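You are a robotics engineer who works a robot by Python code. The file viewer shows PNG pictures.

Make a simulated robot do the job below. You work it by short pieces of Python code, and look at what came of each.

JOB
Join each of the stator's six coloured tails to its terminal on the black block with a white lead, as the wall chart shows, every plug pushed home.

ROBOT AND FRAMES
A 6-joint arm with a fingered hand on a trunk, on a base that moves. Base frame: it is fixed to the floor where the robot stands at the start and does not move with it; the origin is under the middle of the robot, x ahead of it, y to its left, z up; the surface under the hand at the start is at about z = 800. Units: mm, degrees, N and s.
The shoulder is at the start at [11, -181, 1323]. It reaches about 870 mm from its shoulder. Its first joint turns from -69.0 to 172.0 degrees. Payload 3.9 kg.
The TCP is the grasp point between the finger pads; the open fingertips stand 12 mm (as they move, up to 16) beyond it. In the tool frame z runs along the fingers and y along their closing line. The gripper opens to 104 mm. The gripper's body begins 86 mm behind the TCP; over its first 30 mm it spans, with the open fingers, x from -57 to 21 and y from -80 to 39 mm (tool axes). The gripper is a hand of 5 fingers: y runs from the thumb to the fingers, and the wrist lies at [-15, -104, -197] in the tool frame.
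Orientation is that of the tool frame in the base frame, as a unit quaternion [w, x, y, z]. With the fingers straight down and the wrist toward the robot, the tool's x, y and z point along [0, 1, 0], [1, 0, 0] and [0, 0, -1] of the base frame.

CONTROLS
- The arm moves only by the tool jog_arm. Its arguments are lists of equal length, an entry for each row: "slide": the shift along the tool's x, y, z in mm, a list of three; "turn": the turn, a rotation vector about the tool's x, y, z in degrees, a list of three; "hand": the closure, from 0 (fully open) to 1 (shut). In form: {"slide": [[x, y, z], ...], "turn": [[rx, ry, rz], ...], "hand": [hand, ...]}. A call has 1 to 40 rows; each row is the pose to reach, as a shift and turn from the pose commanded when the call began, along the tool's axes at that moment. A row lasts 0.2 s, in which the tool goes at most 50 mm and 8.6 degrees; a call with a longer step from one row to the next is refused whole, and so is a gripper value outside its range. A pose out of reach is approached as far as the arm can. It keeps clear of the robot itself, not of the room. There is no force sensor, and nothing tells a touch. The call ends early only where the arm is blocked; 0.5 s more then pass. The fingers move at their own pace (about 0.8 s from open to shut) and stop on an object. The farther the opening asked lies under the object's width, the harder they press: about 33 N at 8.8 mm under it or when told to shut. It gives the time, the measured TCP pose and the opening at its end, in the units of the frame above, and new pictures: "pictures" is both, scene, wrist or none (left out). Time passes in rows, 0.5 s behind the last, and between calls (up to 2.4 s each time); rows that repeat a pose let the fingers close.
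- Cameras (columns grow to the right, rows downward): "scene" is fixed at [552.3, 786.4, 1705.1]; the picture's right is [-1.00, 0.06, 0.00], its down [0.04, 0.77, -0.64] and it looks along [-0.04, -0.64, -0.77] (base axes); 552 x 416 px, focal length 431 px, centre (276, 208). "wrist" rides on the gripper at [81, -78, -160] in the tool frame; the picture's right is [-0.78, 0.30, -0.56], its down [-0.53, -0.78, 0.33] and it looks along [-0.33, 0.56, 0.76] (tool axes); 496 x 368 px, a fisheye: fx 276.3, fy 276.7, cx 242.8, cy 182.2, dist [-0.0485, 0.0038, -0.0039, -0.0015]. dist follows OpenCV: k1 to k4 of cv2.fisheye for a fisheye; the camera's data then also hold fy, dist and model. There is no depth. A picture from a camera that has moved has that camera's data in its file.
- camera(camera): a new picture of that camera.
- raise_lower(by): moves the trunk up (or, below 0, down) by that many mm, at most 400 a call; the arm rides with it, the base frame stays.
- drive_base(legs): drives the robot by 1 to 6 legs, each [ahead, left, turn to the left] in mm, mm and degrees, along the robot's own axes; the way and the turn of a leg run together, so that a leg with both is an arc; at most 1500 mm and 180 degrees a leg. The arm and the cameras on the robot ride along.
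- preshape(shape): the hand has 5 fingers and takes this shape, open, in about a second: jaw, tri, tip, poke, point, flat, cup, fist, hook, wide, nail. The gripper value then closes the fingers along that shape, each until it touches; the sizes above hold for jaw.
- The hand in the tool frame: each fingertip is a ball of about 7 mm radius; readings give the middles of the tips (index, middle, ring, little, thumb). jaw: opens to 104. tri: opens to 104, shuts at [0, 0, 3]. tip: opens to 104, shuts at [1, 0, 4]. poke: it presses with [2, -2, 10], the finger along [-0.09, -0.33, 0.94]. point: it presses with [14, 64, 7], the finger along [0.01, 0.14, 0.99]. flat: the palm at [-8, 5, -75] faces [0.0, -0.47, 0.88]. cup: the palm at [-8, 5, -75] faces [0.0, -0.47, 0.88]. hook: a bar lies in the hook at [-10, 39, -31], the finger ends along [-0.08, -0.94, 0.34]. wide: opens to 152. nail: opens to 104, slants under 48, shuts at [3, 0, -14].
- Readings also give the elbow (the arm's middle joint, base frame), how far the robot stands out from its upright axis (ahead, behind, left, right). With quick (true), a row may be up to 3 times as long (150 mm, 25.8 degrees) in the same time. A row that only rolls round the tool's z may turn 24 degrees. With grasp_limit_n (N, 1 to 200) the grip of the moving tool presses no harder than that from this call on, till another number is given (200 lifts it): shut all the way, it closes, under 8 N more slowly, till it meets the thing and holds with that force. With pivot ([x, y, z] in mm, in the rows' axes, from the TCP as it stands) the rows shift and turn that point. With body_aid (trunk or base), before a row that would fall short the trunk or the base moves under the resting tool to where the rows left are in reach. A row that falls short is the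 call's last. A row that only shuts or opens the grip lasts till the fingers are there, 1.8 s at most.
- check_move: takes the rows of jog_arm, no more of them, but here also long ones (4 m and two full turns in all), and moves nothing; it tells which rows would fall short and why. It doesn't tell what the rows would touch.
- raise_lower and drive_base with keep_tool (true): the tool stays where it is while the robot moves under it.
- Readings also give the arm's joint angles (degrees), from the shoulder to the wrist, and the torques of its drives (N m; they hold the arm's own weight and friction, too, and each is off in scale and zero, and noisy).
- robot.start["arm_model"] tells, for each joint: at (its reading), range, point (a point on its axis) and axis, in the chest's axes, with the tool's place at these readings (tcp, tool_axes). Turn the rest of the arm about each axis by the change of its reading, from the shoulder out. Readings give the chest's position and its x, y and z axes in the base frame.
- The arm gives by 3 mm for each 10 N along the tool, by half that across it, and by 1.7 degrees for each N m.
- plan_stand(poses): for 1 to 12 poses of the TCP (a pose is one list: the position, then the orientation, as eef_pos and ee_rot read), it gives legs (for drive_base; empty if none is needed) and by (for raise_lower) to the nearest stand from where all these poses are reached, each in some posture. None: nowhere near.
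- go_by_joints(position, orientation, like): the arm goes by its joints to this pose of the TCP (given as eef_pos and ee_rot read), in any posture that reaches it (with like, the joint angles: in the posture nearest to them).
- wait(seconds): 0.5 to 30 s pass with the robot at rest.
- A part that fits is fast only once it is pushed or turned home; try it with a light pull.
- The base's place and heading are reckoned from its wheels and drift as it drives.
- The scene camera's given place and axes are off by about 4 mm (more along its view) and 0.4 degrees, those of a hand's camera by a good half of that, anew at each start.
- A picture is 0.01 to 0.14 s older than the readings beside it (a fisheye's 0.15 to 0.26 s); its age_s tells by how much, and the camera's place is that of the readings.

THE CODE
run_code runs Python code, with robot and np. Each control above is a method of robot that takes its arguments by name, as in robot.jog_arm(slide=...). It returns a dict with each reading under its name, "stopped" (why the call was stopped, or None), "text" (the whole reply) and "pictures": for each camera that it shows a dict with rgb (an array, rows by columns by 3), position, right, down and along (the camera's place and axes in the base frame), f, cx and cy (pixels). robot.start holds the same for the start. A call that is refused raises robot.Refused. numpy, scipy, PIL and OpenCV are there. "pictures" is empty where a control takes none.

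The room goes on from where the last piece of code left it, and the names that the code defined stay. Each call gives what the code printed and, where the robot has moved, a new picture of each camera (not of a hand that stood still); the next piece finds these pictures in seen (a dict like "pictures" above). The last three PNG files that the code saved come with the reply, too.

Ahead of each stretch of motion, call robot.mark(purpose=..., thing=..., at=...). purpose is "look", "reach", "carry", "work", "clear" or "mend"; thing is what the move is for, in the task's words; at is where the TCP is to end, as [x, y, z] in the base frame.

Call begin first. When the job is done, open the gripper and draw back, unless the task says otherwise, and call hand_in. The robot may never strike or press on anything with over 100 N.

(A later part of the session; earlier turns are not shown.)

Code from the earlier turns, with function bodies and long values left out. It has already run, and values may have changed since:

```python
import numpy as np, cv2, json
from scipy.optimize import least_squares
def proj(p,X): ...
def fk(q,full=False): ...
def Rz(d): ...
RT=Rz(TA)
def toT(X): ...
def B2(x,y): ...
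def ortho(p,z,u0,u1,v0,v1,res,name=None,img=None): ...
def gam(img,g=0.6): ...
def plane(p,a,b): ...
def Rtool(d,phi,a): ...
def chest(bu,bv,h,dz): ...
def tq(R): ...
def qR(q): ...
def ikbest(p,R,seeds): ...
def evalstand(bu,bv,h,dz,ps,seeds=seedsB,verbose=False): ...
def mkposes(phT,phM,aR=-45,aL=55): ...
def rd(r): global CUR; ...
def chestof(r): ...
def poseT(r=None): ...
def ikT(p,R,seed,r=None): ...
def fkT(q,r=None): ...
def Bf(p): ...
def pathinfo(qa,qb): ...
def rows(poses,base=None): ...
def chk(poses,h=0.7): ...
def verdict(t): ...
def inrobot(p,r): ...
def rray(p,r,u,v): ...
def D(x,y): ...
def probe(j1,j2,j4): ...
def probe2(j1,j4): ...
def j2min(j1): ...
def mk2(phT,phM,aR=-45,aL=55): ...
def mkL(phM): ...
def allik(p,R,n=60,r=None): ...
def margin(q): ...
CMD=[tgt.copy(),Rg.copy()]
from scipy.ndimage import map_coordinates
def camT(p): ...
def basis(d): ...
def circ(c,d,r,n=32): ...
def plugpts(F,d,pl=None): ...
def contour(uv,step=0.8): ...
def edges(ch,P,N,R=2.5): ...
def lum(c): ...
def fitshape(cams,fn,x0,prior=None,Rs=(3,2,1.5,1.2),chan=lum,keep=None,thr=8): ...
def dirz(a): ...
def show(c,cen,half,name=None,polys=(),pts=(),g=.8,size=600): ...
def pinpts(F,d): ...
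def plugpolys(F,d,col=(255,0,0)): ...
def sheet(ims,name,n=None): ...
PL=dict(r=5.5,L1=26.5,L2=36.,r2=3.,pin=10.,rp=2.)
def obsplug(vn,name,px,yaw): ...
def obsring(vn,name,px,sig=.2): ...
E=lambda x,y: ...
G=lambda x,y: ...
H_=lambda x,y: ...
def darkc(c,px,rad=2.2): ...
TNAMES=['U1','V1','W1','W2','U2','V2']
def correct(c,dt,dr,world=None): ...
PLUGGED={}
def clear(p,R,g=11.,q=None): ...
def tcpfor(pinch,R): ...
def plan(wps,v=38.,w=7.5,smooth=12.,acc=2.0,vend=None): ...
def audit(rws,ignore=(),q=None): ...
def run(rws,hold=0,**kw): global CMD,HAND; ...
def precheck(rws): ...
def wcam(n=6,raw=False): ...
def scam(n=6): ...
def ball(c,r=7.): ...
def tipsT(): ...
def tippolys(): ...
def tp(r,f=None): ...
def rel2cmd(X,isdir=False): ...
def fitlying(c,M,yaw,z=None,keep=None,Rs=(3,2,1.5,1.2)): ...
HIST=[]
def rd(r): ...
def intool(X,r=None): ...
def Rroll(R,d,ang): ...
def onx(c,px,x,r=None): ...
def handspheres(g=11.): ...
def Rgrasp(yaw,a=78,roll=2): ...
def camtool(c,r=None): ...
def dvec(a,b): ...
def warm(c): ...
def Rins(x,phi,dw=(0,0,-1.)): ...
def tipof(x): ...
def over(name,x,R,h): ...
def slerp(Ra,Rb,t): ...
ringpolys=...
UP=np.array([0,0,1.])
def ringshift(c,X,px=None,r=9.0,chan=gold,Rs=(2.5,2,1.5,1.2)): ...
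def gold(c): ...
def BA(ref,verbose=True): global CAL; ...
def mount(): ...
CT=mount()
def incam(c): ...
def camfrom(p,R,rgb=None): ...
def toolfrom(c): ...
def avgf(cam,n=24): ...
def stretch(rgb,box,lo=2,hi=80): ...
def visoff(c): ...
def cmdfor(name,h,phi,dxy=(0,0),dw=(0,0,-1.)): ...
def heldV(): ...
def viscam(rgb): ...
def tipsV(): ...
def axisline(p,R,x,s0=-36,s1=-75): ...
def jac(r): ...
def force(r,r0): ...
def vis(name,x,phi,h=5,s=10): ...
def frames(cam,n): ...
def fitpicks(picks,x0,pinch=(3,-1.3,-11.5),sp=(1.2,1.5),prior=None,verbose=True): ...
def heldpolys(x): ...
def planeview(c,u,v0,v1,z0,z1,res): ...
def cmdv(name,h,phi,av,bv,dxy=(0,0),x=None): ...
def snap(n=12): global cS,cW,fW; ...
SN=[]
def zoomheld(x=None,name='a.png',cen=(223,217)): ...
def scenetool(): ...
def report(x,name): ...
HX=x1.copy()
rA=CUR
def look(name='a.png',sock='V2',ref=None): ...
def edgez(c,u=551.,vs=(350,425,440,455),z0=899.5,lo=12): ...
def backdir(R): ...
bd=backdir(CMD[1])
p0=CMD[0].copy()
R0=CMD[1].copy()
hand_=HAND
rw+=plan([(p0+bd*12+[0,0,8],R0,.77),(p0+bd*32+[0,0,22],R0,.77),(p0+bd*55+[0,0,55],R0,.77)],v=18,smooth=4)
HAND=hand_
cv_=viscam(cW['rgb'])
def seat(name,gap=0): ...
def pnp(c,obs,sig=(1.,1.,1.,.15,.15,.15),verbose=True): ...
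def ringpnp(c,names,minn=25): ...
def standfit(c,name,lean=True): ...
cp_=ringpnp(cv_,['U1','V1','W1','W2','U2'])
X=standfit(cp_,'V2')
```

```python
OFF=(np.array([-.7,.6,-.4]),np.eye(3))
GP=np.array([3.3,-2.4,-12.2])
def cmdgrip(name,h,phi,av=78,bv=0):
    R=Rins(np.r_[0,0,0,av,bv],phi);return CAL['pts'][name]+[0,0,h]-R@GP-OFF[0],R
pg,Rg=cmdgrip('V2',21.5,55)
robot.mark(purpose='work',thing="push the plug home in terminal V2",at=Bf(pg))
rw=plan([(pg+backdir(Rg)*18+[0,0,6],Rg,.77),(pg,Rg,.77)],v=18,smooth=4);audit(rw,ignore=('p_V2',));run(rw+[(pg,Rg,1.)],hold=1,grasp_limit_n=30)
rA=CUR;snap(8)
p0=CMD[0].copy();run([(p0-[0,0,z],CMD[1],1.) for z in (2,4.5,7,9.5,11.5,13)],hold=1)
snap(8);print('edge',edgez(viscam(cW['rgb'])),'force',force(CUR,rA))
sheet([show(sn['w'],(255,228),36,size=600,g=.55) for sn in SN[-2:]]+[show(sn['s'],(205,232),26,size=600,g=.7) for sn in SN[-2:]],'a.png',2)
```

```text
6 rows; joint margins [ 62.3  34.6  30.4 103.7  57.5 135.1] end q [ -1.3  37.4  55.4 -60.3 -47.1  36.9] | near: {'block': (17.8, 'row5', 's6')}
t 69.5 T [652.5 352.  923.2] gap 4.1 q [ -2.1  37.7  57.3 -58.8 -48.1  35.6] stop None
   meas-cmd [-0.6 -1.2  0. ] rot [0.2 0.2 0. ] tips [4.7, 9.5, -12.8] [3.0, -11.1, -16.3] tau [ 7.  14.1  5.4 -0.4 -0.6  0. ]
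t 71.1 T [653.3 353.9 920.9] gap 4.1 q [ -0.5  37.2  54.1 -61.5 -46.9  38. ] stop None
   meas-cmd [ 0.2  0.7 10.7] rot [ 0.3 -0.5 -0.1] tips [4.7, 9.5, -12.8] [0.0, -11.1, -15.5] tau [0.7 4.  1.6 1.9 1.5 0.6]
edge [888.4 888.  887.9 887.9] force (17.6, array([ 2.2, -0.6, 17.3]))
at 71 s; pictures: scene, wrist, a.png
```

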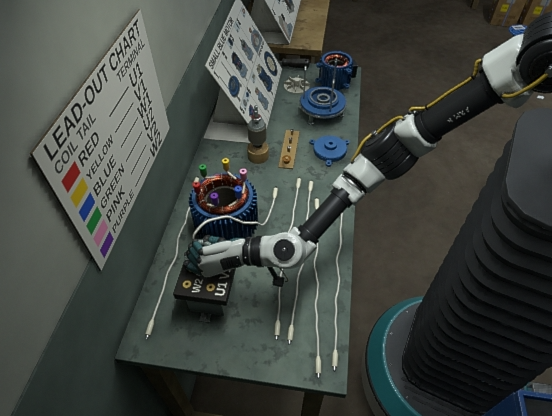

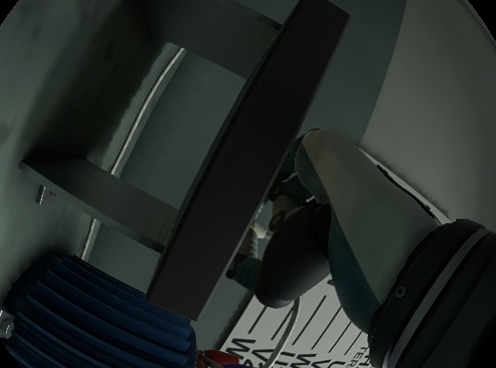

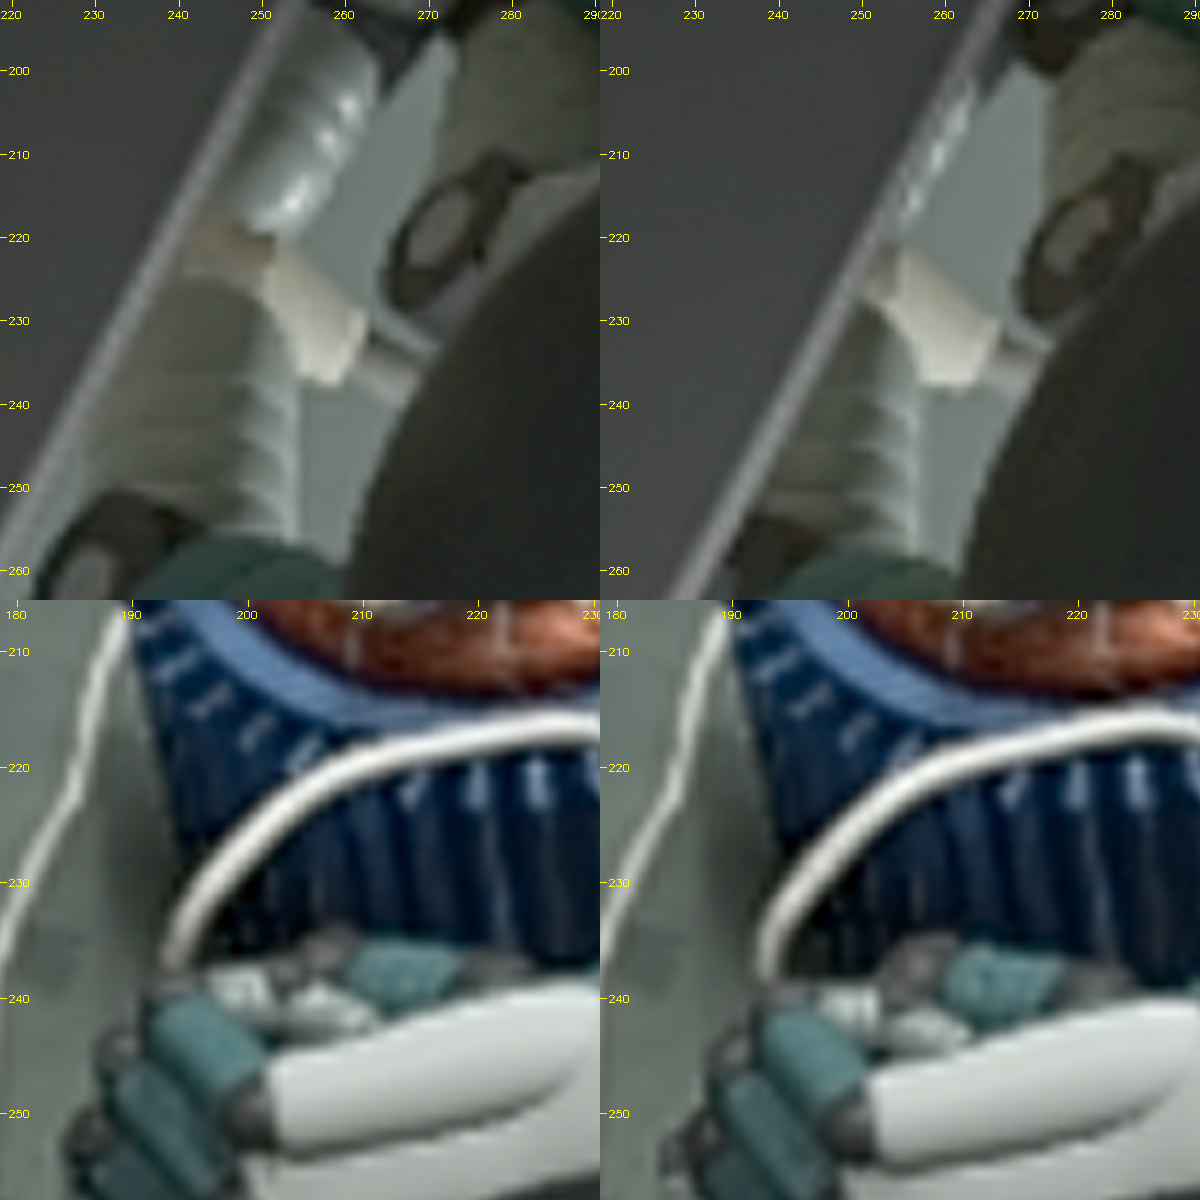

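```python
def shiftof(a,b,box):
    x0,y0,x1,y1=box;A=lum(a)[y0:y1,x0:x1];Bf_=lum(b);Y,X=np.mgrid[y0:y1,x0:x1]
    so=least_squares(lambda s:(map_coordinates(Bf_,[Y+s[1],X+s[0]],order=3)*s[2]-A).ravel(),[0,0,1.],diff_step=None);return so.x[:2]
with np.printoptions(precision=2): print('cord shift',shiftof(SN[-2]['s'],SN[-1]['s'],(190,218,210,234)),shiftof(SN[-3]['s'],SN[-1]['s'],(190,218,210,234)))
def release(name,back=55,up=45,unload=10):
    global HAND
    bd=backdir(CMD[1]);p0=CMD[0]+[0,0,unload];R0=CMD[1].copy()
    robot.mark(purpose='clear',thing="plug in "+name,at=Bf(p0+bd*back+[0,0,up]))
    rw=([(p0-[0,0,unload/2],R0,1.),(p0,R0,1.)] if unload else [])+[(p0,R0,.77)]
    sv=(CMD[0].copy(),HAND);CMD[0]=p0;HAND=.77
    rw+=plan([(p0+bd*12+[0,0,4],R0,.77),(p0+bd*32+[0,0,up*.35],R0,.77),(p0+bd*back+[0,0,up],R0,.77)],v=20,smooth=4)
    CMD[0],HAND=sv
    audit(rw,ignore=('p_'+name,'t_'+name));return rw
run(release('V2'),hold=1)
snap(12);cp_=ringpnp(viscam(cW['rgb']),['U1','V1','W1','W2','U2']);X=standfit(cp_,'V2');print(visoff(cp_)[0])
sheet([show(cp_,proj(cp_,CAL['pts']['V2']+[0,0,2]),14,size=600,g=.6),show(cp_,proj(cp_,CAL['pts']['V2']+[0,0,18]),30,polys=seat('V2',.5)+ringpolys(['V2']),size=600,g=.6)],'a.png')
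```

```text
cord shift [-0.46 -0.2 ] [0.12 0.76]
9 rows; joint margins [ 62.1  34.9  26.8 101.1  58.2 132.8] end q [ -3.9  35.7  71.7 -52.6 -56.8  23.2] | near: {'block': (9.8, 'row0', 's6')}
t 74.0 T [608.4 385.6 966.8] gap 24.5 q [ -4.7  35.8  73.9 -51.8 -58.3  22.3] stop None
   meas-cmd [0.4 0.9 1.6] rot [ 0.1  0.2 -0.1] tips [1.6, 18.9, -14.0] [2.3, -20.9, -15.1] tau [ 7.4 12.2  6.6 -0.8 -0.5 -0. ]
pnp [-0.27  0.76  1.64  0.01  0.02 -0.09] res [ 0.9 -0.6  0.4 -0.7 -1.5  2.6]
V2 gap, side, lean [ 2.  -0.3 -1.1] 0.4 [89]
[-1.   1.3  1.2]
at 74 s; pictures: scene, wrist, a.png
```

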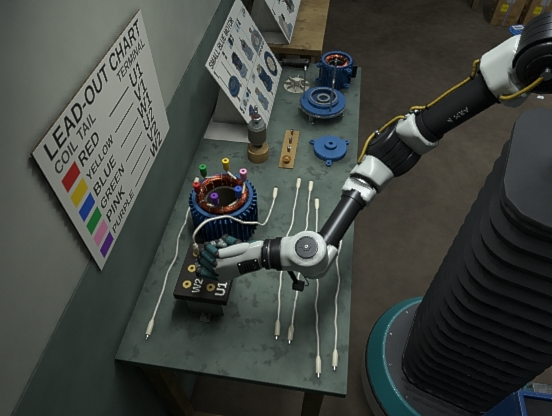

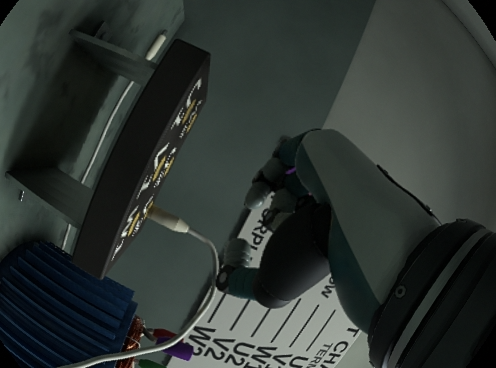

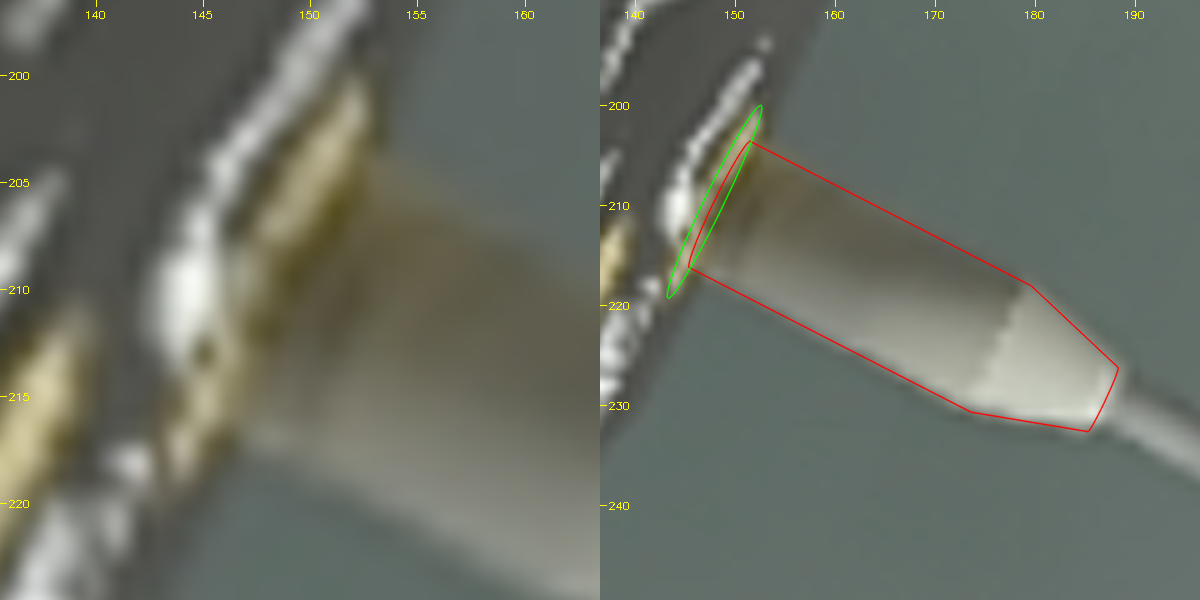

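```python
PINCH=np.array([1.8,-1.6,-14.])   # middle of the open tips, in the camera's tool frame
def plugcaps(F,yaw):
    d=dirz(yaw);return np.array([np.r_[F+d*s,r] for s,r in [(9,2.6),(4,2.6)]+[(-s,5.9) for s in (2,8,14,20,26)]+[(-31,4.5),(-35,3.2)]])
def lieclear(p,R,g,F,yaw):
    H=handspheres(g);X=p+H[:,:3]@R.T;Cp=plugcaps(F,yaw);D_=np.linalg.norm(X[:,None]-Cp[None,:,:3],axis=2)-H[:,3][:,None]-Cp[:,3][None];i=np.unravel_index(D_.argmin(),D_.shape);return round(float(D_.min()),1),int(i[0]),int(i[1])
def grasppose(F,yaw,mis,grip=19,a=72,z=808.):
    R=Rgrasp(yaw+mis,a,2);return np.r_[(F-grip*dirz(yaw))[:2],z]-R@PINCH,R
CAL['zp']=807.
F2,y2=fitlying(cS,[442.8,471.5],93);F3,y3=fitlying(cS,[412.2,477.4],90)
for mis in (25,32,38,44):
    p,R=grasppose(F2,y2,mis);print(mis,'own',lieclear(p,R,26,F2,y2),'next',lieclear(p,R,26,F3,y3),{k:round(v[0]) for k,v in clear(p,R,26).items() if v[0]<30})
p,R=grasppose(F2,y2,38)
robot.mark(purpose='reach',thing="second white lead's left plug",at=Bf(p))
Rm=slerp(CMD[1],R,.55)
rw=plan([(tcpfor([520,445,945],Rm),Rm,.76),(p+[0,0,70],R,.75),(p+[0,0,22],R,.75)],v=36,w=7.5,smooth=14);audit(rw);precheck(rw)
```

```text
lying [442.8 471.1  94.2] 0.38 [36]
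lying [412.2 473.   91.2] 0.33 [41]
25 own (2.7, 31, 6) next (-6.1, 14, 8) {'table': 0}
32 own (2.5, 12, 6) next (-2.7, 14, 8) {'table': 0}
38 own (1.8, 12, 6) next (0.5, 14, 8) {'table': 0}
44 own (1.1, 12, 6) next (3.6, 13, 8) {'table': 0}
17 rows; joint margins [ 45.4  22.2  44.7 114.1  50.8 120.7] end q [-15.4  40.3  87.1  32.4 -30.4  39.1] | near: {'table': (22.4, 'row16', 's0')}
check: every row is in reach
at 74 s; pictures: scene, wrist
```

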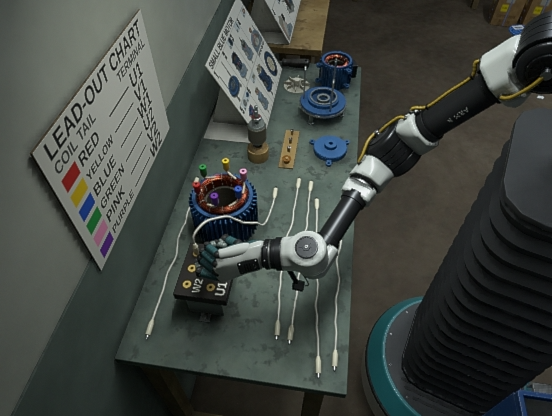

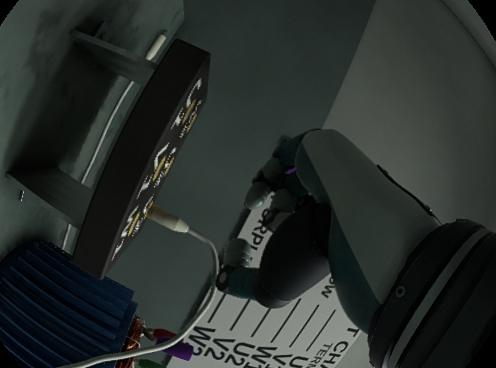

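```python
run(rw,hold=1)
def handcam():
    """wrist picture placed at the commanded pose, so that what it measures is relative to the hand"""
    snap(8);return camfrom(CMD[0],CMD[1],cW['rgb'])
def fitly(c,M,yaw,Rs=(5,3,2,1.5)):
    z=CAL['zp'];x=fitshape([c],lambda x:plugpts(np.r_[x[:2],z]+17*dirz(x[2]),dirz(x[2])),[M[0],M[1],yaw],Rs=Rs,chan=warm,thr=5)
    print('lying',x,round(fitshape.rms,2),fitshape.n);return np.r_[x[:2],z]+17*dirz(x[2]),x[2]
c=handcam();F2,y2=fitly(c,[442.8,471.5],93);F3,y3=fitly(c,[412.2,477.4],90)
show(c,(232,245),65,'a.png',polys=plugpolys(F2,dirz(y2))+plugpolys(F3,dirz(y3)),size=900,g=.6)
for mis in (32,38,44):
    p,R=grasppose(F2,y2,mis);print(mis,'own',lieclear(p,R,26,F2,y2),'next',lieclear(p,R,26,F3,y3))
```

```text
t 77.8 T [444.4 471.  818.8] gap 26.3 q [-16.1  41.   88.4  31.9 -31.   40.5] stop None
   meas-cmd [ 1.7 -1.5  2.6] rot [-0.2  0.3  0.2] tips [1.9, 20.0, -13.5] [2.6, -21.0, -15.3] tau [ 5.2 12.   5.5 -1.   0.6 -0.1]
lying [441.4 468.5  93.9] 0.46 [102]
lying [411.5 474.9  89.1] 0.37 [140]
32 own (2.5, 12, 6) next (0.5, 13, 8)
38 own (1.8, 12, 6) next (3.2, 13, 8)
44 own (1.1, 12, 6) next (5.9, 13, 8)
at 78 s; pictures: scene, wrist, a.png
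```

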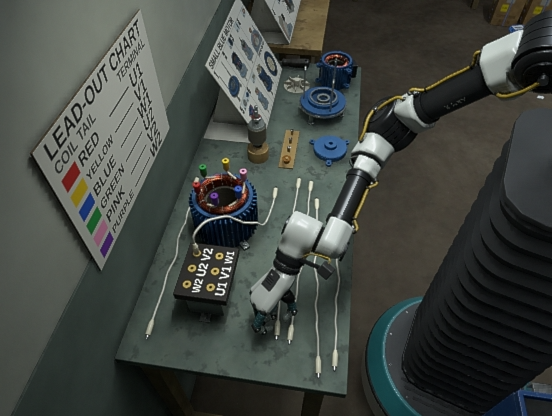

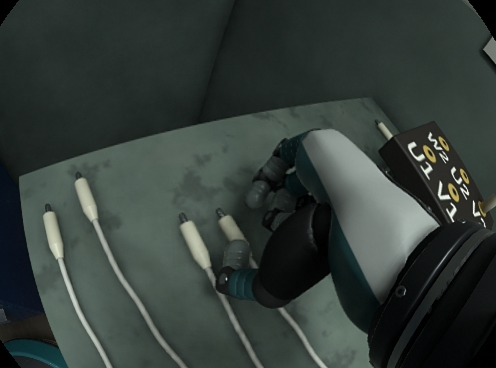

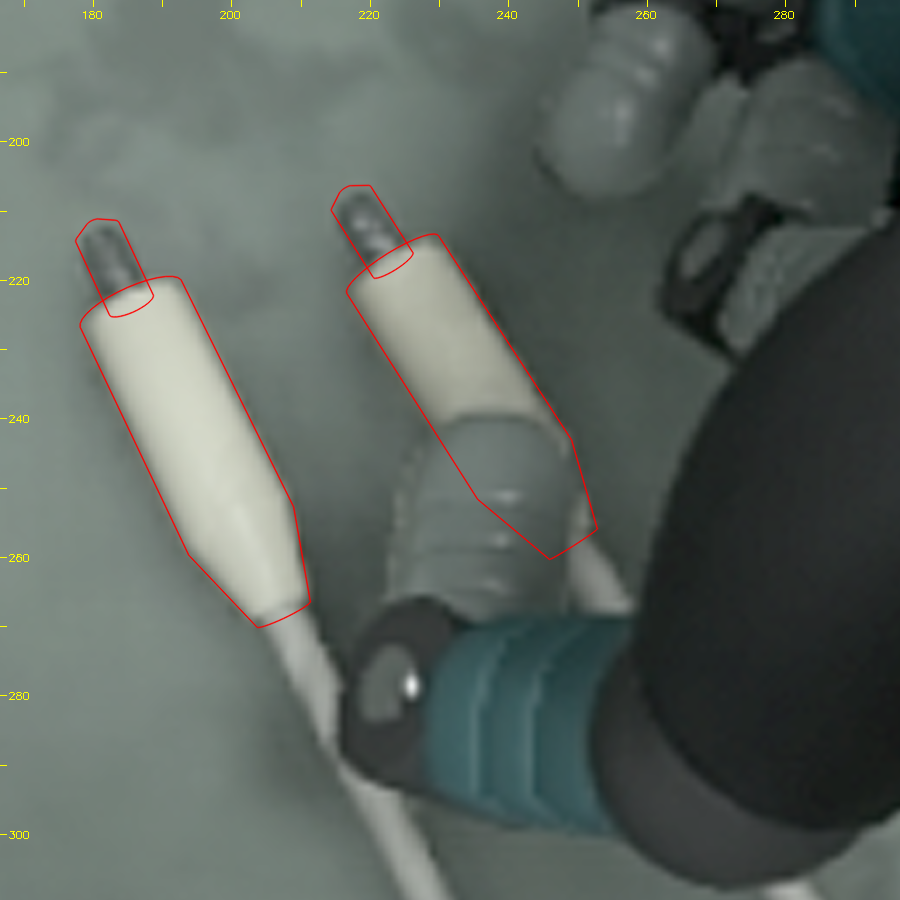

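```python
def descend_close(p,R,h=.75):
    global rFree
    rFree=CUR;dz=CMD[0][2]-p[2];p0=CMD[0].copy();R0=CMD[1].copy()
    rw=[]
    for t,f in ((.2,.6),(.5,1),(.75,1),(.92,1),(1,1),(1,1)):
        q=p0+(p-p0)*f;q[2]=p0[2]-dz*t;rw.append((q,slerp(R0,R,f),h))
    run(rw+[(p,R,1.)],hold=1,grasp_limit_n=5);print('force',force(CUR,rFree))
p,R=grasppose(F2,y2,35,grip=18.5,z=805.)
descend_close(p,R)
c=handcam();show(c,(238,232),50,'a.png',polys=plugpolys(F2,dirz(y2)),size=800,g=.6);
```

```text
t 81.0 T [440.4 467.7 793.7] gap 5.8 q [-14.7  36.6  84.4  26.5 -29.   42.7] stop None
   meas-cmd [-1.1 -2.6  2.5] rot [-0.  -0.1  0.1] tips [4.5, 6.2, -13.1] [4.6, -16.0, -16.6] tau [ 3.7 10.9  5.4 -0.8  0.5 -0.1]
force (1.8, array([1.9, 0.9, 0.4]))
at 81 s; pictures: scene, wrist, a.png
```

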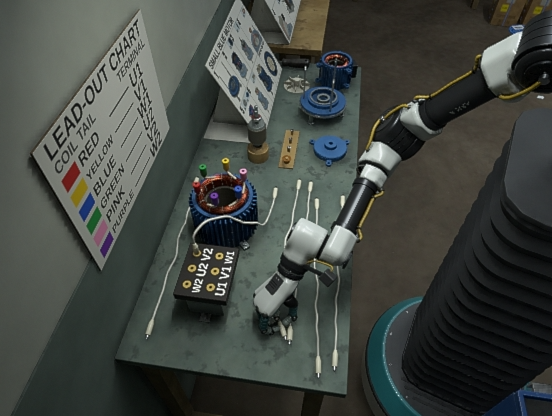

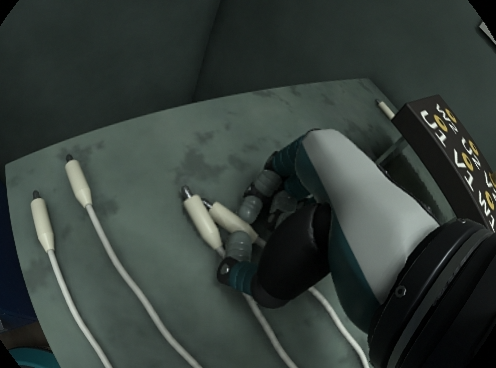

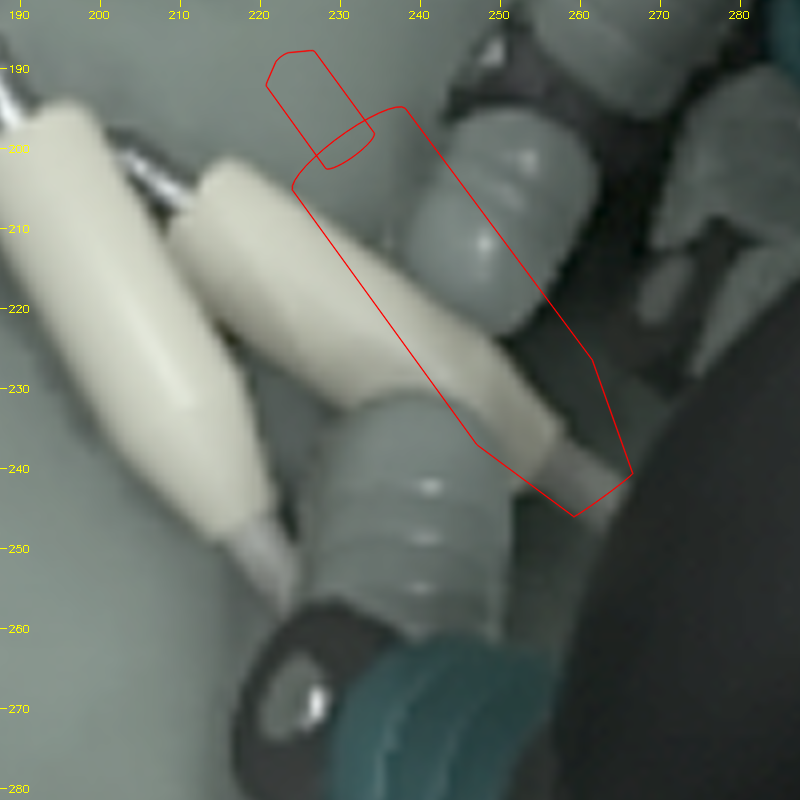

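```python
import inspect
p0,R0=CMD[0].copy(),CMD[1].copy()
robot.mark(purpose='carry',thing='white lead plug to terminal U2',at=Bf(CAL['pts']['U2']+[0,0,20]))
run([(p0+[0,0,z],R0,1.) for z in (5,13,21,29,37,45)],grasp_limit_n=5)
snap(10);print(CUR['text'])
sheet([show(cW,(243,184),184,size=700,g=.7),show(cW,(240,222),34,polys=heldpolys(HX),size=700,g=.6)],'a.png')
```

```text
t 83.2 T [442.6 470.1 837. ] gap 3.1 q [-19.1  42.7  92.7  24.8 -32.2  51.7] stop None
   meas-cmd [ 1.1 -0.2  0.8] rot [ 0.2 -0.1 -0. ] tips [4.4, 6.9, -11.8] [2.8, -13.7, -14.7] tau [ 4.9 12.1  5.6 -0.9  0.6 -0.1]
time: 83.2
eef_pos: [528.7, 370.6, 837.0]
ee_rot: [-0.124, 0.512, 0.845, 0.098]
finger_gap: 3.1
shape: nail
fingertips: [[4.4, 6.9, -11.8], [-7.7, -2.5, -56.7], [-24.9, -5.4, -64.9], [-37.0, -5.9, -68.9], [2.8, -13.7, -14.7]]
joint angles: [-19.1, 42.7, 0.0, 92.7, 24.8, -32.2, 51.7]
joint torques: [4.88, 12.1, 0.68, 5.61, -0.92, 0.56, -0.1]
elbow: [255.5, 37.4, 1111.3]
joints allow a turn about the tool's z of: [160.0, -20.0]
trunk travel left (down, up): [-453.0, 4.0]
robot x, y, heading: [-74.7, 275.8, 60.1]
stands out: [425.0, 317.0, 284.0, 559.0]
chest position: [-86.6, 245.4, 1349.3]
chest axes: [[0.498, 0.8672, 0.0002], [-0.8672, 0.498, 0.0037], [0.0031, -0.002, 1.0]]
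at 83 s; pictures: scene, wrist, a.png
```

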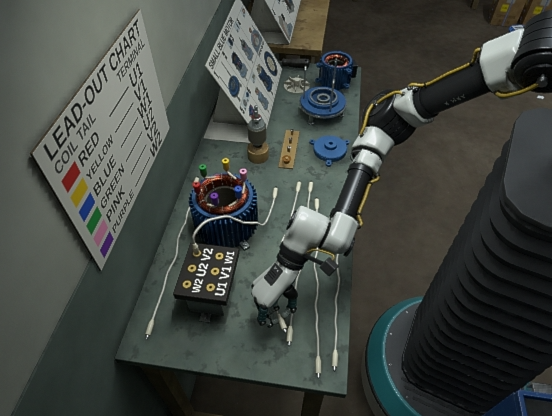

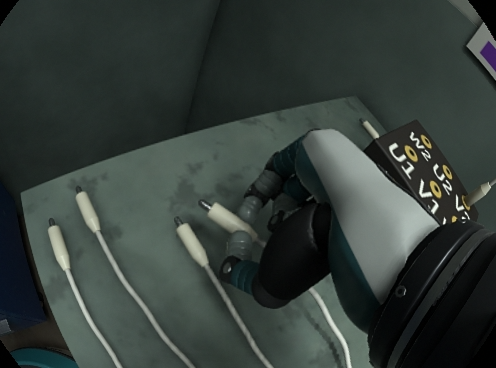

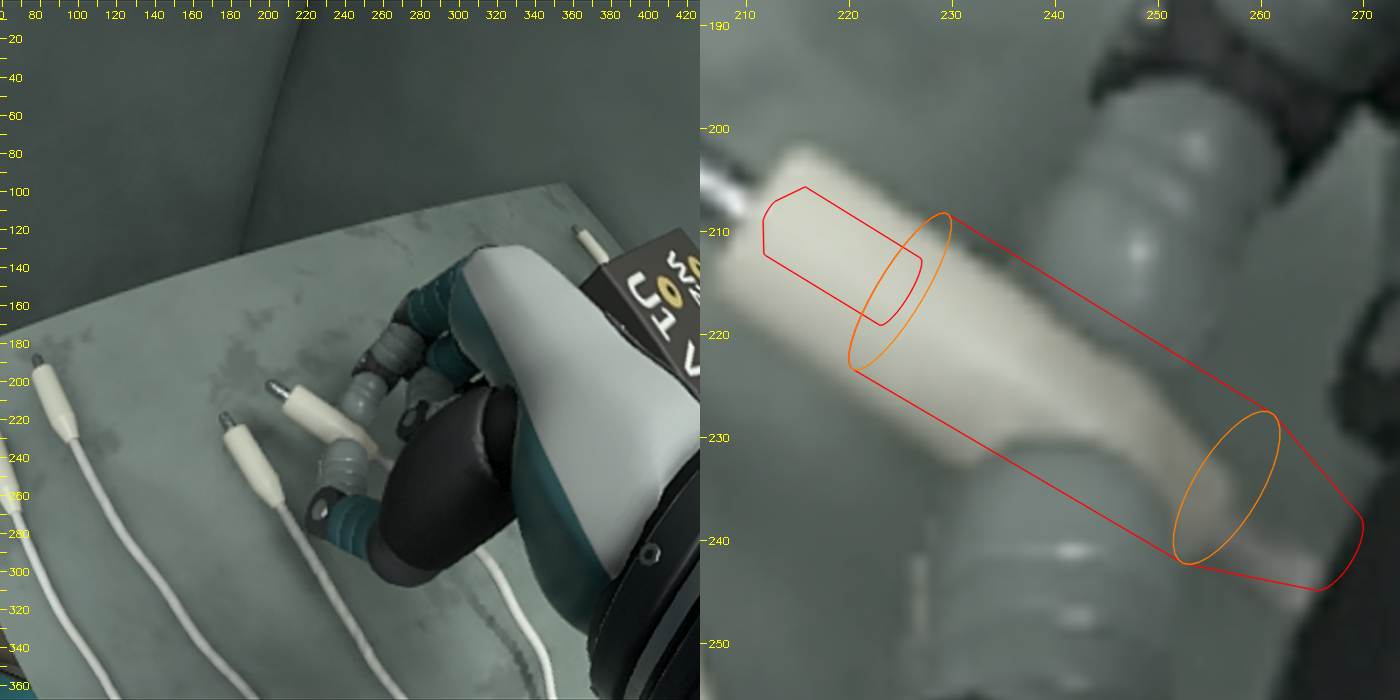

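```python
for h in HIST[-22:]: print(h['time'],h['finger_gap'],h['fingertips'][0],h['fingertips'][4])
cs=dict(CT,rgb=stretch(fW,(195,195,265,250),1,97))
sheet([show(cs,(212,210),20,size=700,g=1),show(cs,(240,225),26,size=700,g=.8)],'a.png')
print(PL)
```

```text
44.7 5.3 [4.3, 9.3, -13.3] [2.4, -13.0, -16.7]
46.4 5.2 [8.8, 7.0, -14.0] [1.5, -11.9, -15.9]
47.8 4.4 [4.2, 7.2, -13.4] [0.0, -12.7, -15.9]
49.2 4.9 [2.3, 9.2, -12.6] [4.7, -12.9, -15.7]
51.7 4.8 [2.3, 9.2, -12.6] [3.1, -13.3, -16.0]
52.2 4.8 [2.3, 9.2, -12.6] [3.1, -13.3, -16.0]
52.8 4.8 [2.3, 9.2, -12.6] [3.1, -13.3, -16.0]
53.4 4.8 [2.3, 9.2, -12.6] [3.1, -13.3, -16.0]
55.4 4.9 [4.7, 7.4, -12.9] [2.6, -12.4, -16.6]
56.8 4.7 [6.2, 8.3, -12.1] [2.6, -12.4, -16.6]
58.3 4.3 [6.2, 8.3, -12.1] [2.6, -12.4, -16.6]
60.0 4.3 [5.1, 7.8, -13.1] [4.3, -12.1, -14.9]
61.9 3.6 [4.1, 8.0, -12.8] [4.3, -12.1, -14.9]
63.0 3.4 [4.1, 8.0, -12.8] [2.7, -12.1, -15.0]
64.1 2.8 [4.1, 8.0, -12.8] [5.0, -10.9, -14.9]
66.3 24.2 [2.1, 19.1, -13.6] [1.7, -20.0, -14.7]
69.5 4.1 [4.7, 9.5, -12.8] [3.0, -11.1, -16.3]
71.1 4.1 [4.7, 9.5, -12.8] [0.0, -11.1, -15.5]
74.0 24.5 [1.6, 18.9, -14.0] [2.3, -20.9, -15.1]
77.8 26.3 [1.9, 20.0, -13.5] [2.6, -21.0, -15.3]
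81.0 5.8 [4.5, 6.2, -13.1] [4.6, -16.0, -16.6]
83.2 3.1 [4.4, 6.9, -11.8] [2.8, -13.7, -14.7]
{'r': 5.9, 'L1': 26.5, 'L2': 36.0, 'r2': 3.0, 'pin': 10.0, 'rp': 2.55}
at 83 s; pictures: a.png
```

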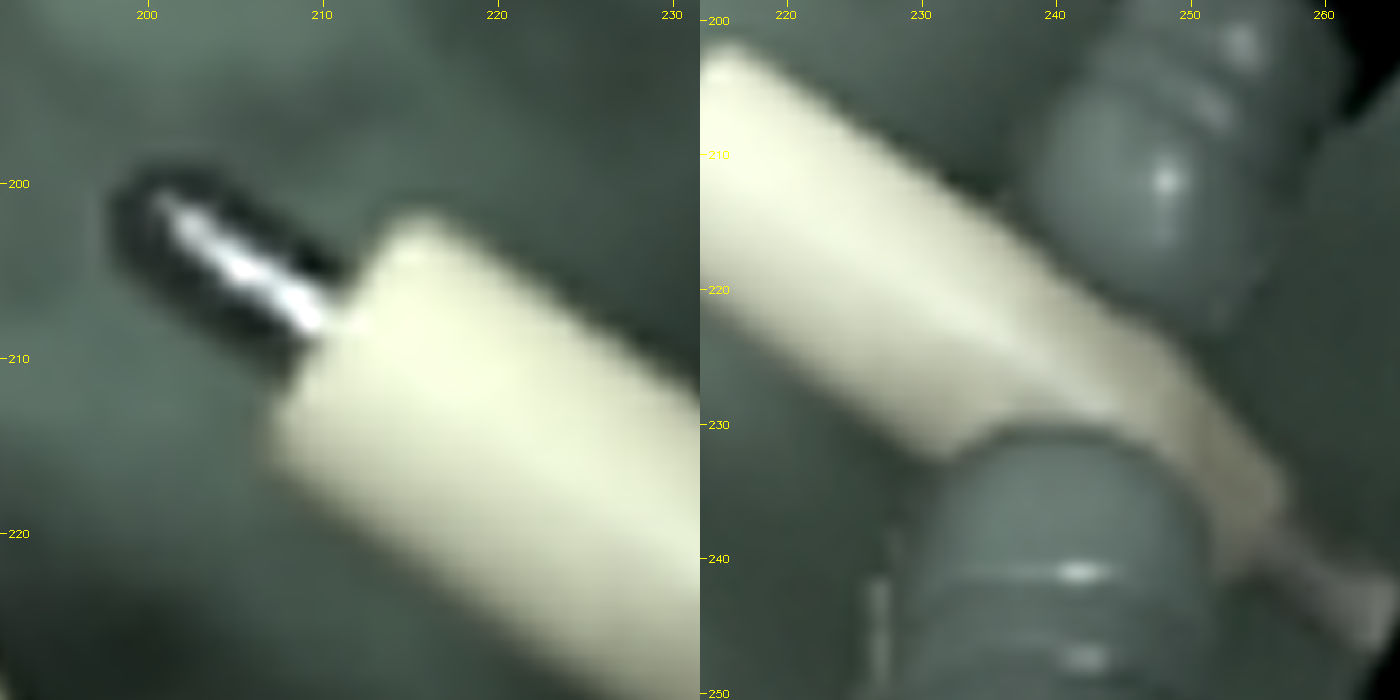

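```python
c=dict(CT,rgb=cW['rgb'])
pk=[(c,'tip',(199.3,200.6),.8),(c,'rim',(211.3,207.3),.5),(c,'side',(222,204.9),.4),(c,'side',(238,215.6),.4),(c,'side',(212,220.3),.5),(c,'side',(228,231.2),.5),(c,'pinside',(207,202.3),.6),(c,'pinside',(204,208),.6),(c,'rear',(254.8,238.3),1.2)]
x=fitpicks(pk,[24,-2,-8,80,3],pinch=(3,-2.8,-10.3))
zoomheld(x,cen=(212,210))
```

```text
held [25.8 -2.7 -7.6 84.5  5. ] +- [0.6 1.3 2.4 4.6 2.5] tip [35.8 -1.9 -6.6] grip from face 22.9 res [ 0.   0.1 -0.   0.6  0.8  0.4  1.2 -1.5 -0.8  0.2 -0.6  1.6 -0.3]
at 83 s; pictures: a.png
```

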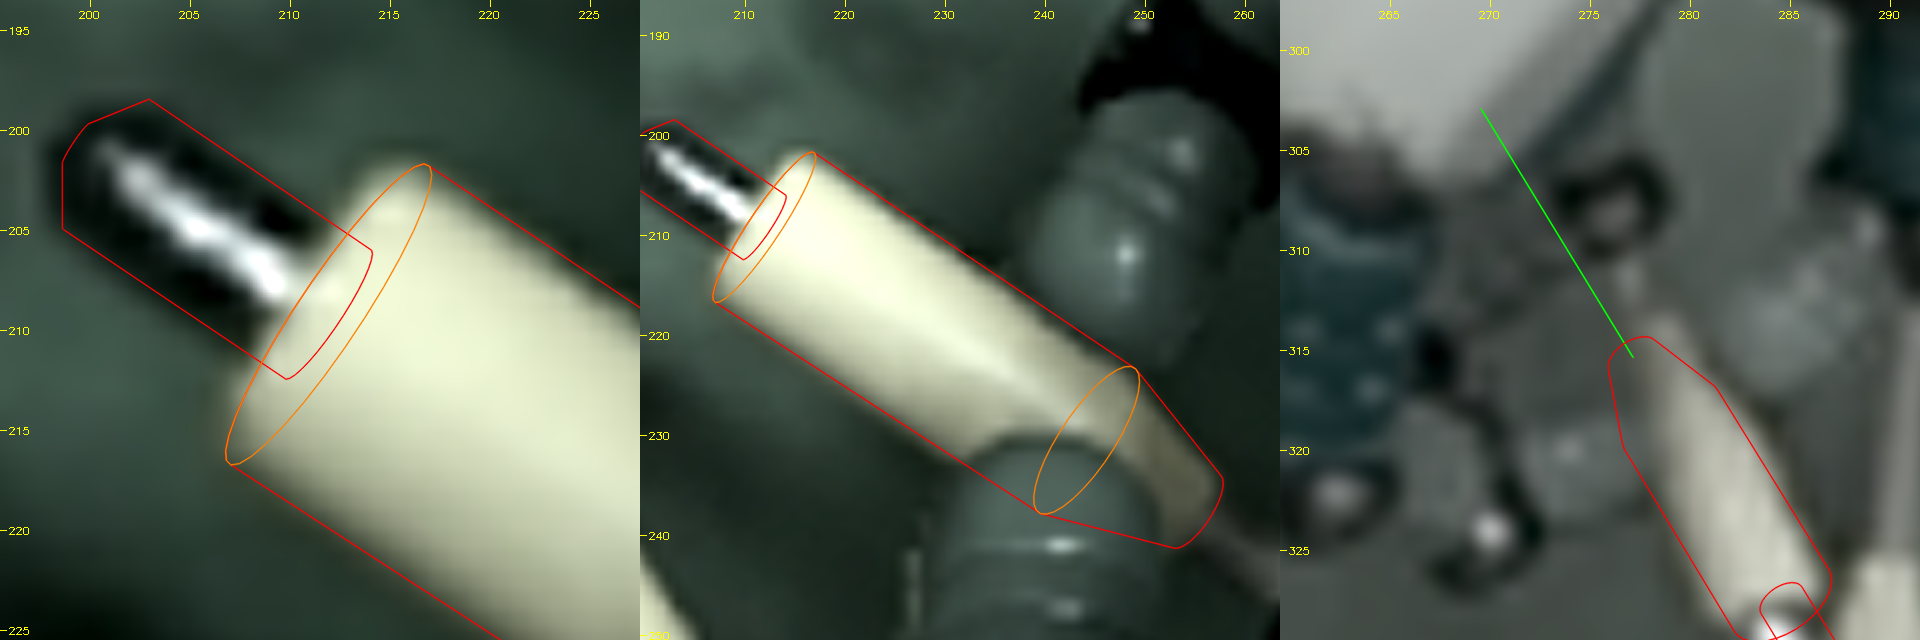

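```python
HX=x.copy()
pH,RH=cmdv('U2',40,55,78,4)
p0,R0=CMD[0].copy(),CMD[1].copy()
wps=[(p0+[15,-5,70],slerp(R0,RH,.12),1.),(np.array([530,440,985.]),slerp(R0,RH,.6),1.),(pH+[-15,5,18],slerp(R0,RH,.95),1.),(pH,RH,1.)]
rw=plan(wps,v=34,w=7.5,smooth=16);print(pH);audit(rw);precheck(rw)
for p,R,h in rw[::2]: print(p,p+R@tipof(HX))
```

```text
[655.8 393.9 974.4]
16 rows; joint margins [ 44.1  18.9  38.2 115.4  40.8 113.3] end q [  3.6  37.8  63.2 -48.6 -51.4  16.9] | near: {}
check: every row is in reach
[443.9 469.5 847.3] [421.4 493.1 863.6]
[457.4 465.  902.4] [432.7 489.6 912.6]
[479.1 457.5 930.4] [452.5 482.4 932. ]
[501.6 449.8 954.5] [474.6 473.1 947.2]
[524.5 441.9 978.3] [498.8 462.2 962.5]
[564.3 427.3 987.3] [541.3 443.3 964. ]
[610.8 410.  990.4] [591.9 420.6 961.1]
[650.4 395.7 979.6] [635.9 401.  946.6]
at 83 s; pictures: scene, wrist
```

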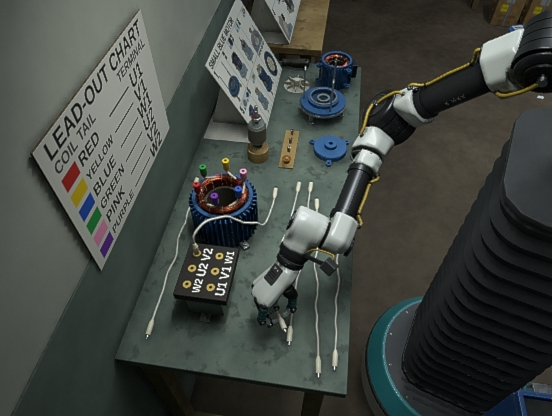

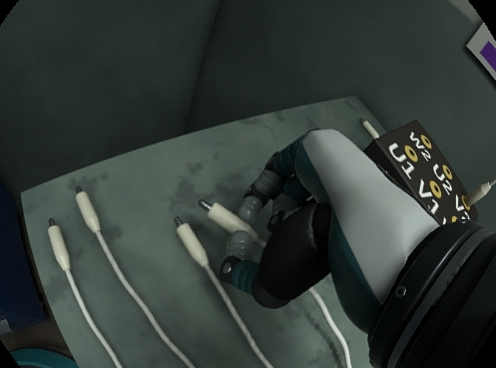

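```python
robot.mark(purpose='carry',thing='white lead plug to terminal U2',at=Bf(pH))
run(rw,grasp_limit_n=15)
snap(12);rA=CUR
cv_=viscam(cW['rgb'])
sheet([show(cv_,(220,215),60,polys=ringpolys(TNAMES)+heldV(),size=800,g=.7),show(cS,(215,250),60,size=800,g=.7)],'a.png')
```

```text
t 87.5 T [655.3 393.7 975. ] gap 0.9 q [  2.8  38.   64.9 -47.8 -52.3  16. ] stop None
   meas-cmd [-0.5 -0.2  0.6] rot [-0.2  0.   0.2] tips [4.0, 5.7, -11.6] [2.4, -14.1, -13.8] tau [ 8.  14.2  6.2 -0.8 -0.5 -0.1]
at 88 s; pictures: scene, wrist, a.png
```

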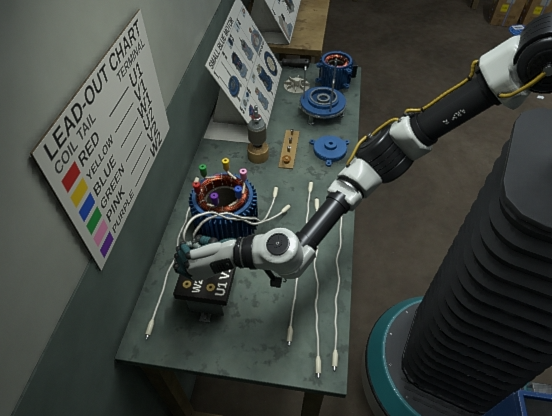

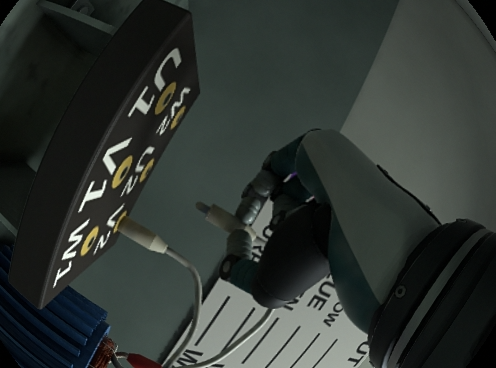

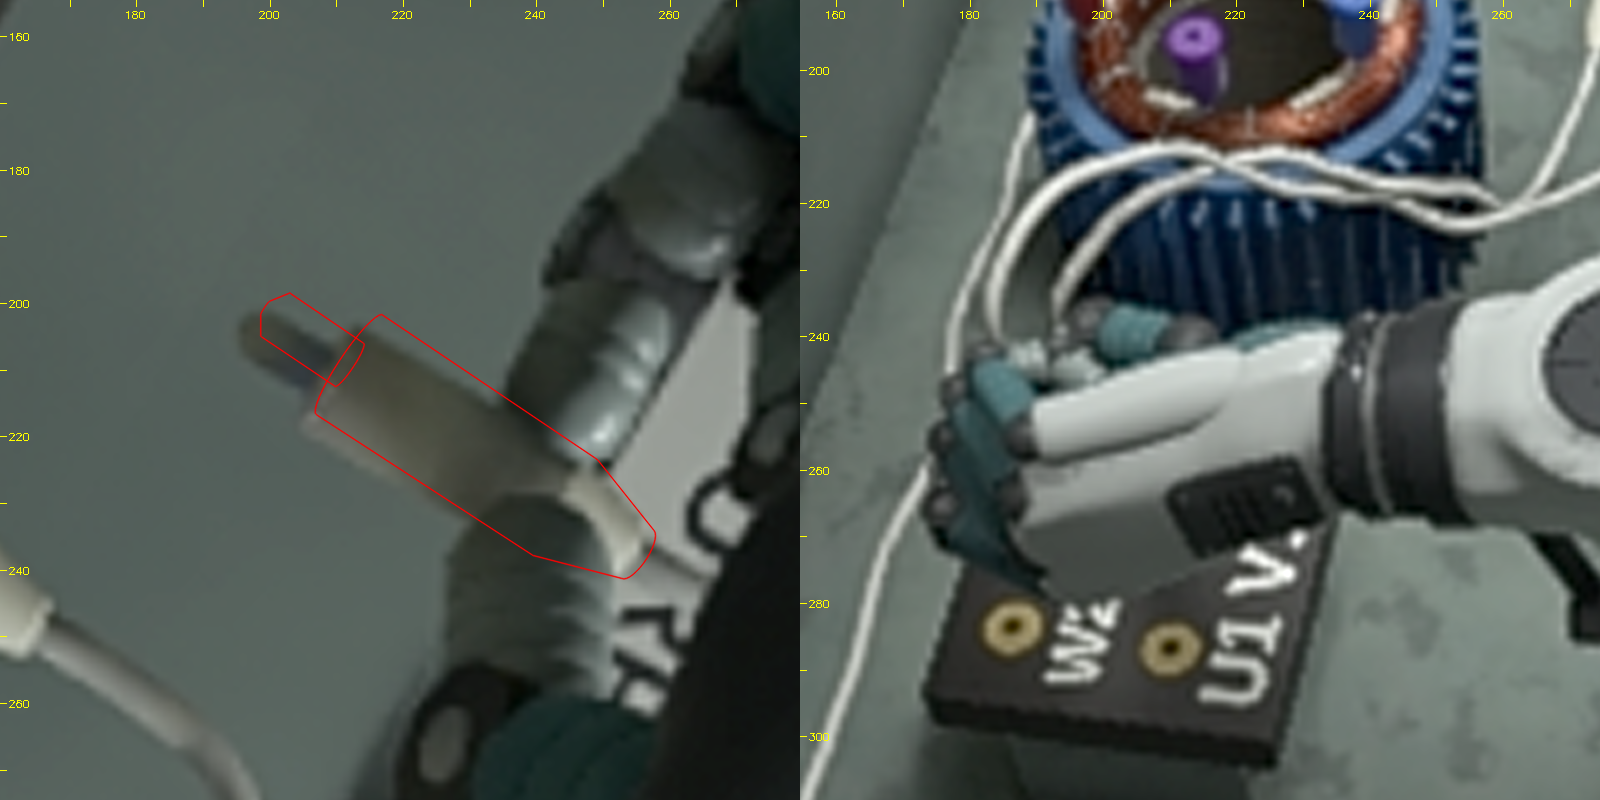

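```python
c1=ringpnp(viscam(cW['rgb']),[k for k in TNAMES if k not in PLUGGED]);print(visoff(c1))
cs=dict(CT,rgb=stretch(fW,(192,198,232,236),1,97))
sheet([show(c1,(135,175),85,polys=ringpolys(TNAMES)+seat('V2',.5),size=700,g=.7),show(cs,(210,212),20,size=700,g=1),show(cs,(240,228),24,size=700,g=1)],'a.png')
```

```text
pnp [ 0.21  0.67  0.18 -0.11  0.05  0.07] res [-0.3 -0.   0.1  0.1  0.5  0.2  0.1 -0.4 -0.3 -0. ]
(array([-0.4,  1.4, -0.2]), array([[ 1., -0.,  0.],
       [ 0.,  1.,  0.],
       [-0., -0.,  1.]]))
at 88 s; pictures: none, as the robot has not moved
```

```python
import os;print(os.getcwd())
sheet([show(c1,(135,175),85,polys=ringpolys(TNAMES)+seat('V2',.5),size=700,g=.7),show(cs,(210,212),20,size=700,g=1),show(cs,(240,228),24,size=700,g=1)],'b.png')
```

```text
/workdir/runs/start0
at 88 s; pictures: none, as the robot has not moved
```

```python
import time
print(os.listdir('.'), [ (f,os.path.getmtime(f),os.path.getsize(f)) for f in os.listdir('.') if f in('a.png','b.png')])
```

```text
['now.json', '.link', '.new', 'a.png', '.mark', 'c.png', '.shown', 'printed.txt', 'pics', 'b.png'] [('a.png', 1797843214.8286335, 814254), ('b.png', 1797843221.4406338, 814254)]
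at 88 s; pictures: none, as the robot has not moved
```

View /workdir/runs/start0/b.png

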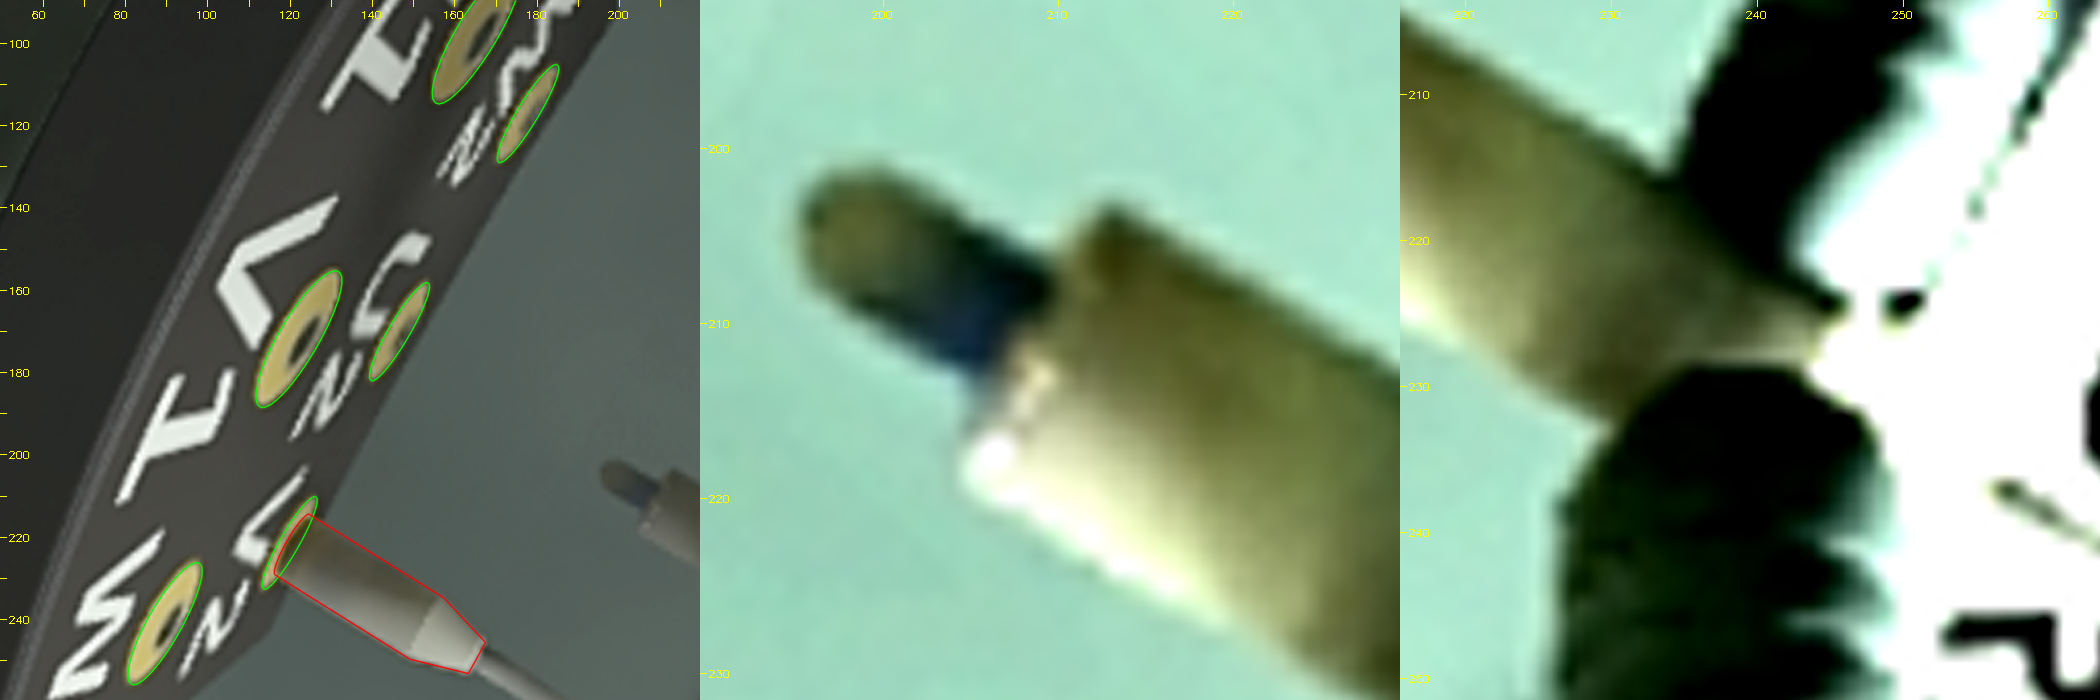

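```python
f2=frames('wrist',40).mean(0);fW=(f2*40+fW*12)/52;cW=dict(CT,rgb=fW.astype(np.uint8))
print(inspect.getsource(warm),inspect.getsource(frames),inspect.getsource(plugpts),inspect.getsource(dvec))
def zf(img,cen,half,size=640,lo=None,hi=None):
    x0,y0=int(cen[0]-half),int(cen[1]-half);a=img[y0:y0+2*half,x0:x0+2*half]
    lo=np.percentile(a,1) if lo is None else lo;hi=np.percentile(a,99) if hi is None else hi
    b=np.clip((img-lo)/(hi-lo)*255,0,255)
    if b.ndim==2:b=np.repeat(b[...,None],3,2)
    return b.astype(np.uint8)
w_=fW[...,0]-.5*fW[...,1]-.5*fW[...,2]
sheet([show(dict(CT,rgb=zf(im,(208,212),14)),(208,212),15,size=640,g=1) for im in (fW,fW.mean(2),w_)],'a.png')
```

```text
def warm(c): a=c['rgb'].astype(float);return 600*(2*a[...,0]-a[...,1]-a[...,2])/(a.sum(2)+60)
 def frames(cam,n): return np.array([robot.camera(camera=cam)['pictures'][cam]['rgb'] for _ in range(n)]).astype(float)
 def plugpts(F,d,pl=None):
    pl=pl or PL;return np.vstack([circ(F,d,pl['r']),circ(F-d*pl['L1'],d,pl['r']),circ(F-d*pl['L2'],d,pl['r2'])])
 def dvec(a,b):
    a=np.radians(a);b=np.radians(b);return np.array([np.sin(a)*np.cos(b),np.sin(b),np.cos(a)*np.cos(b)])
at 88 s; pictures: a.png
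```

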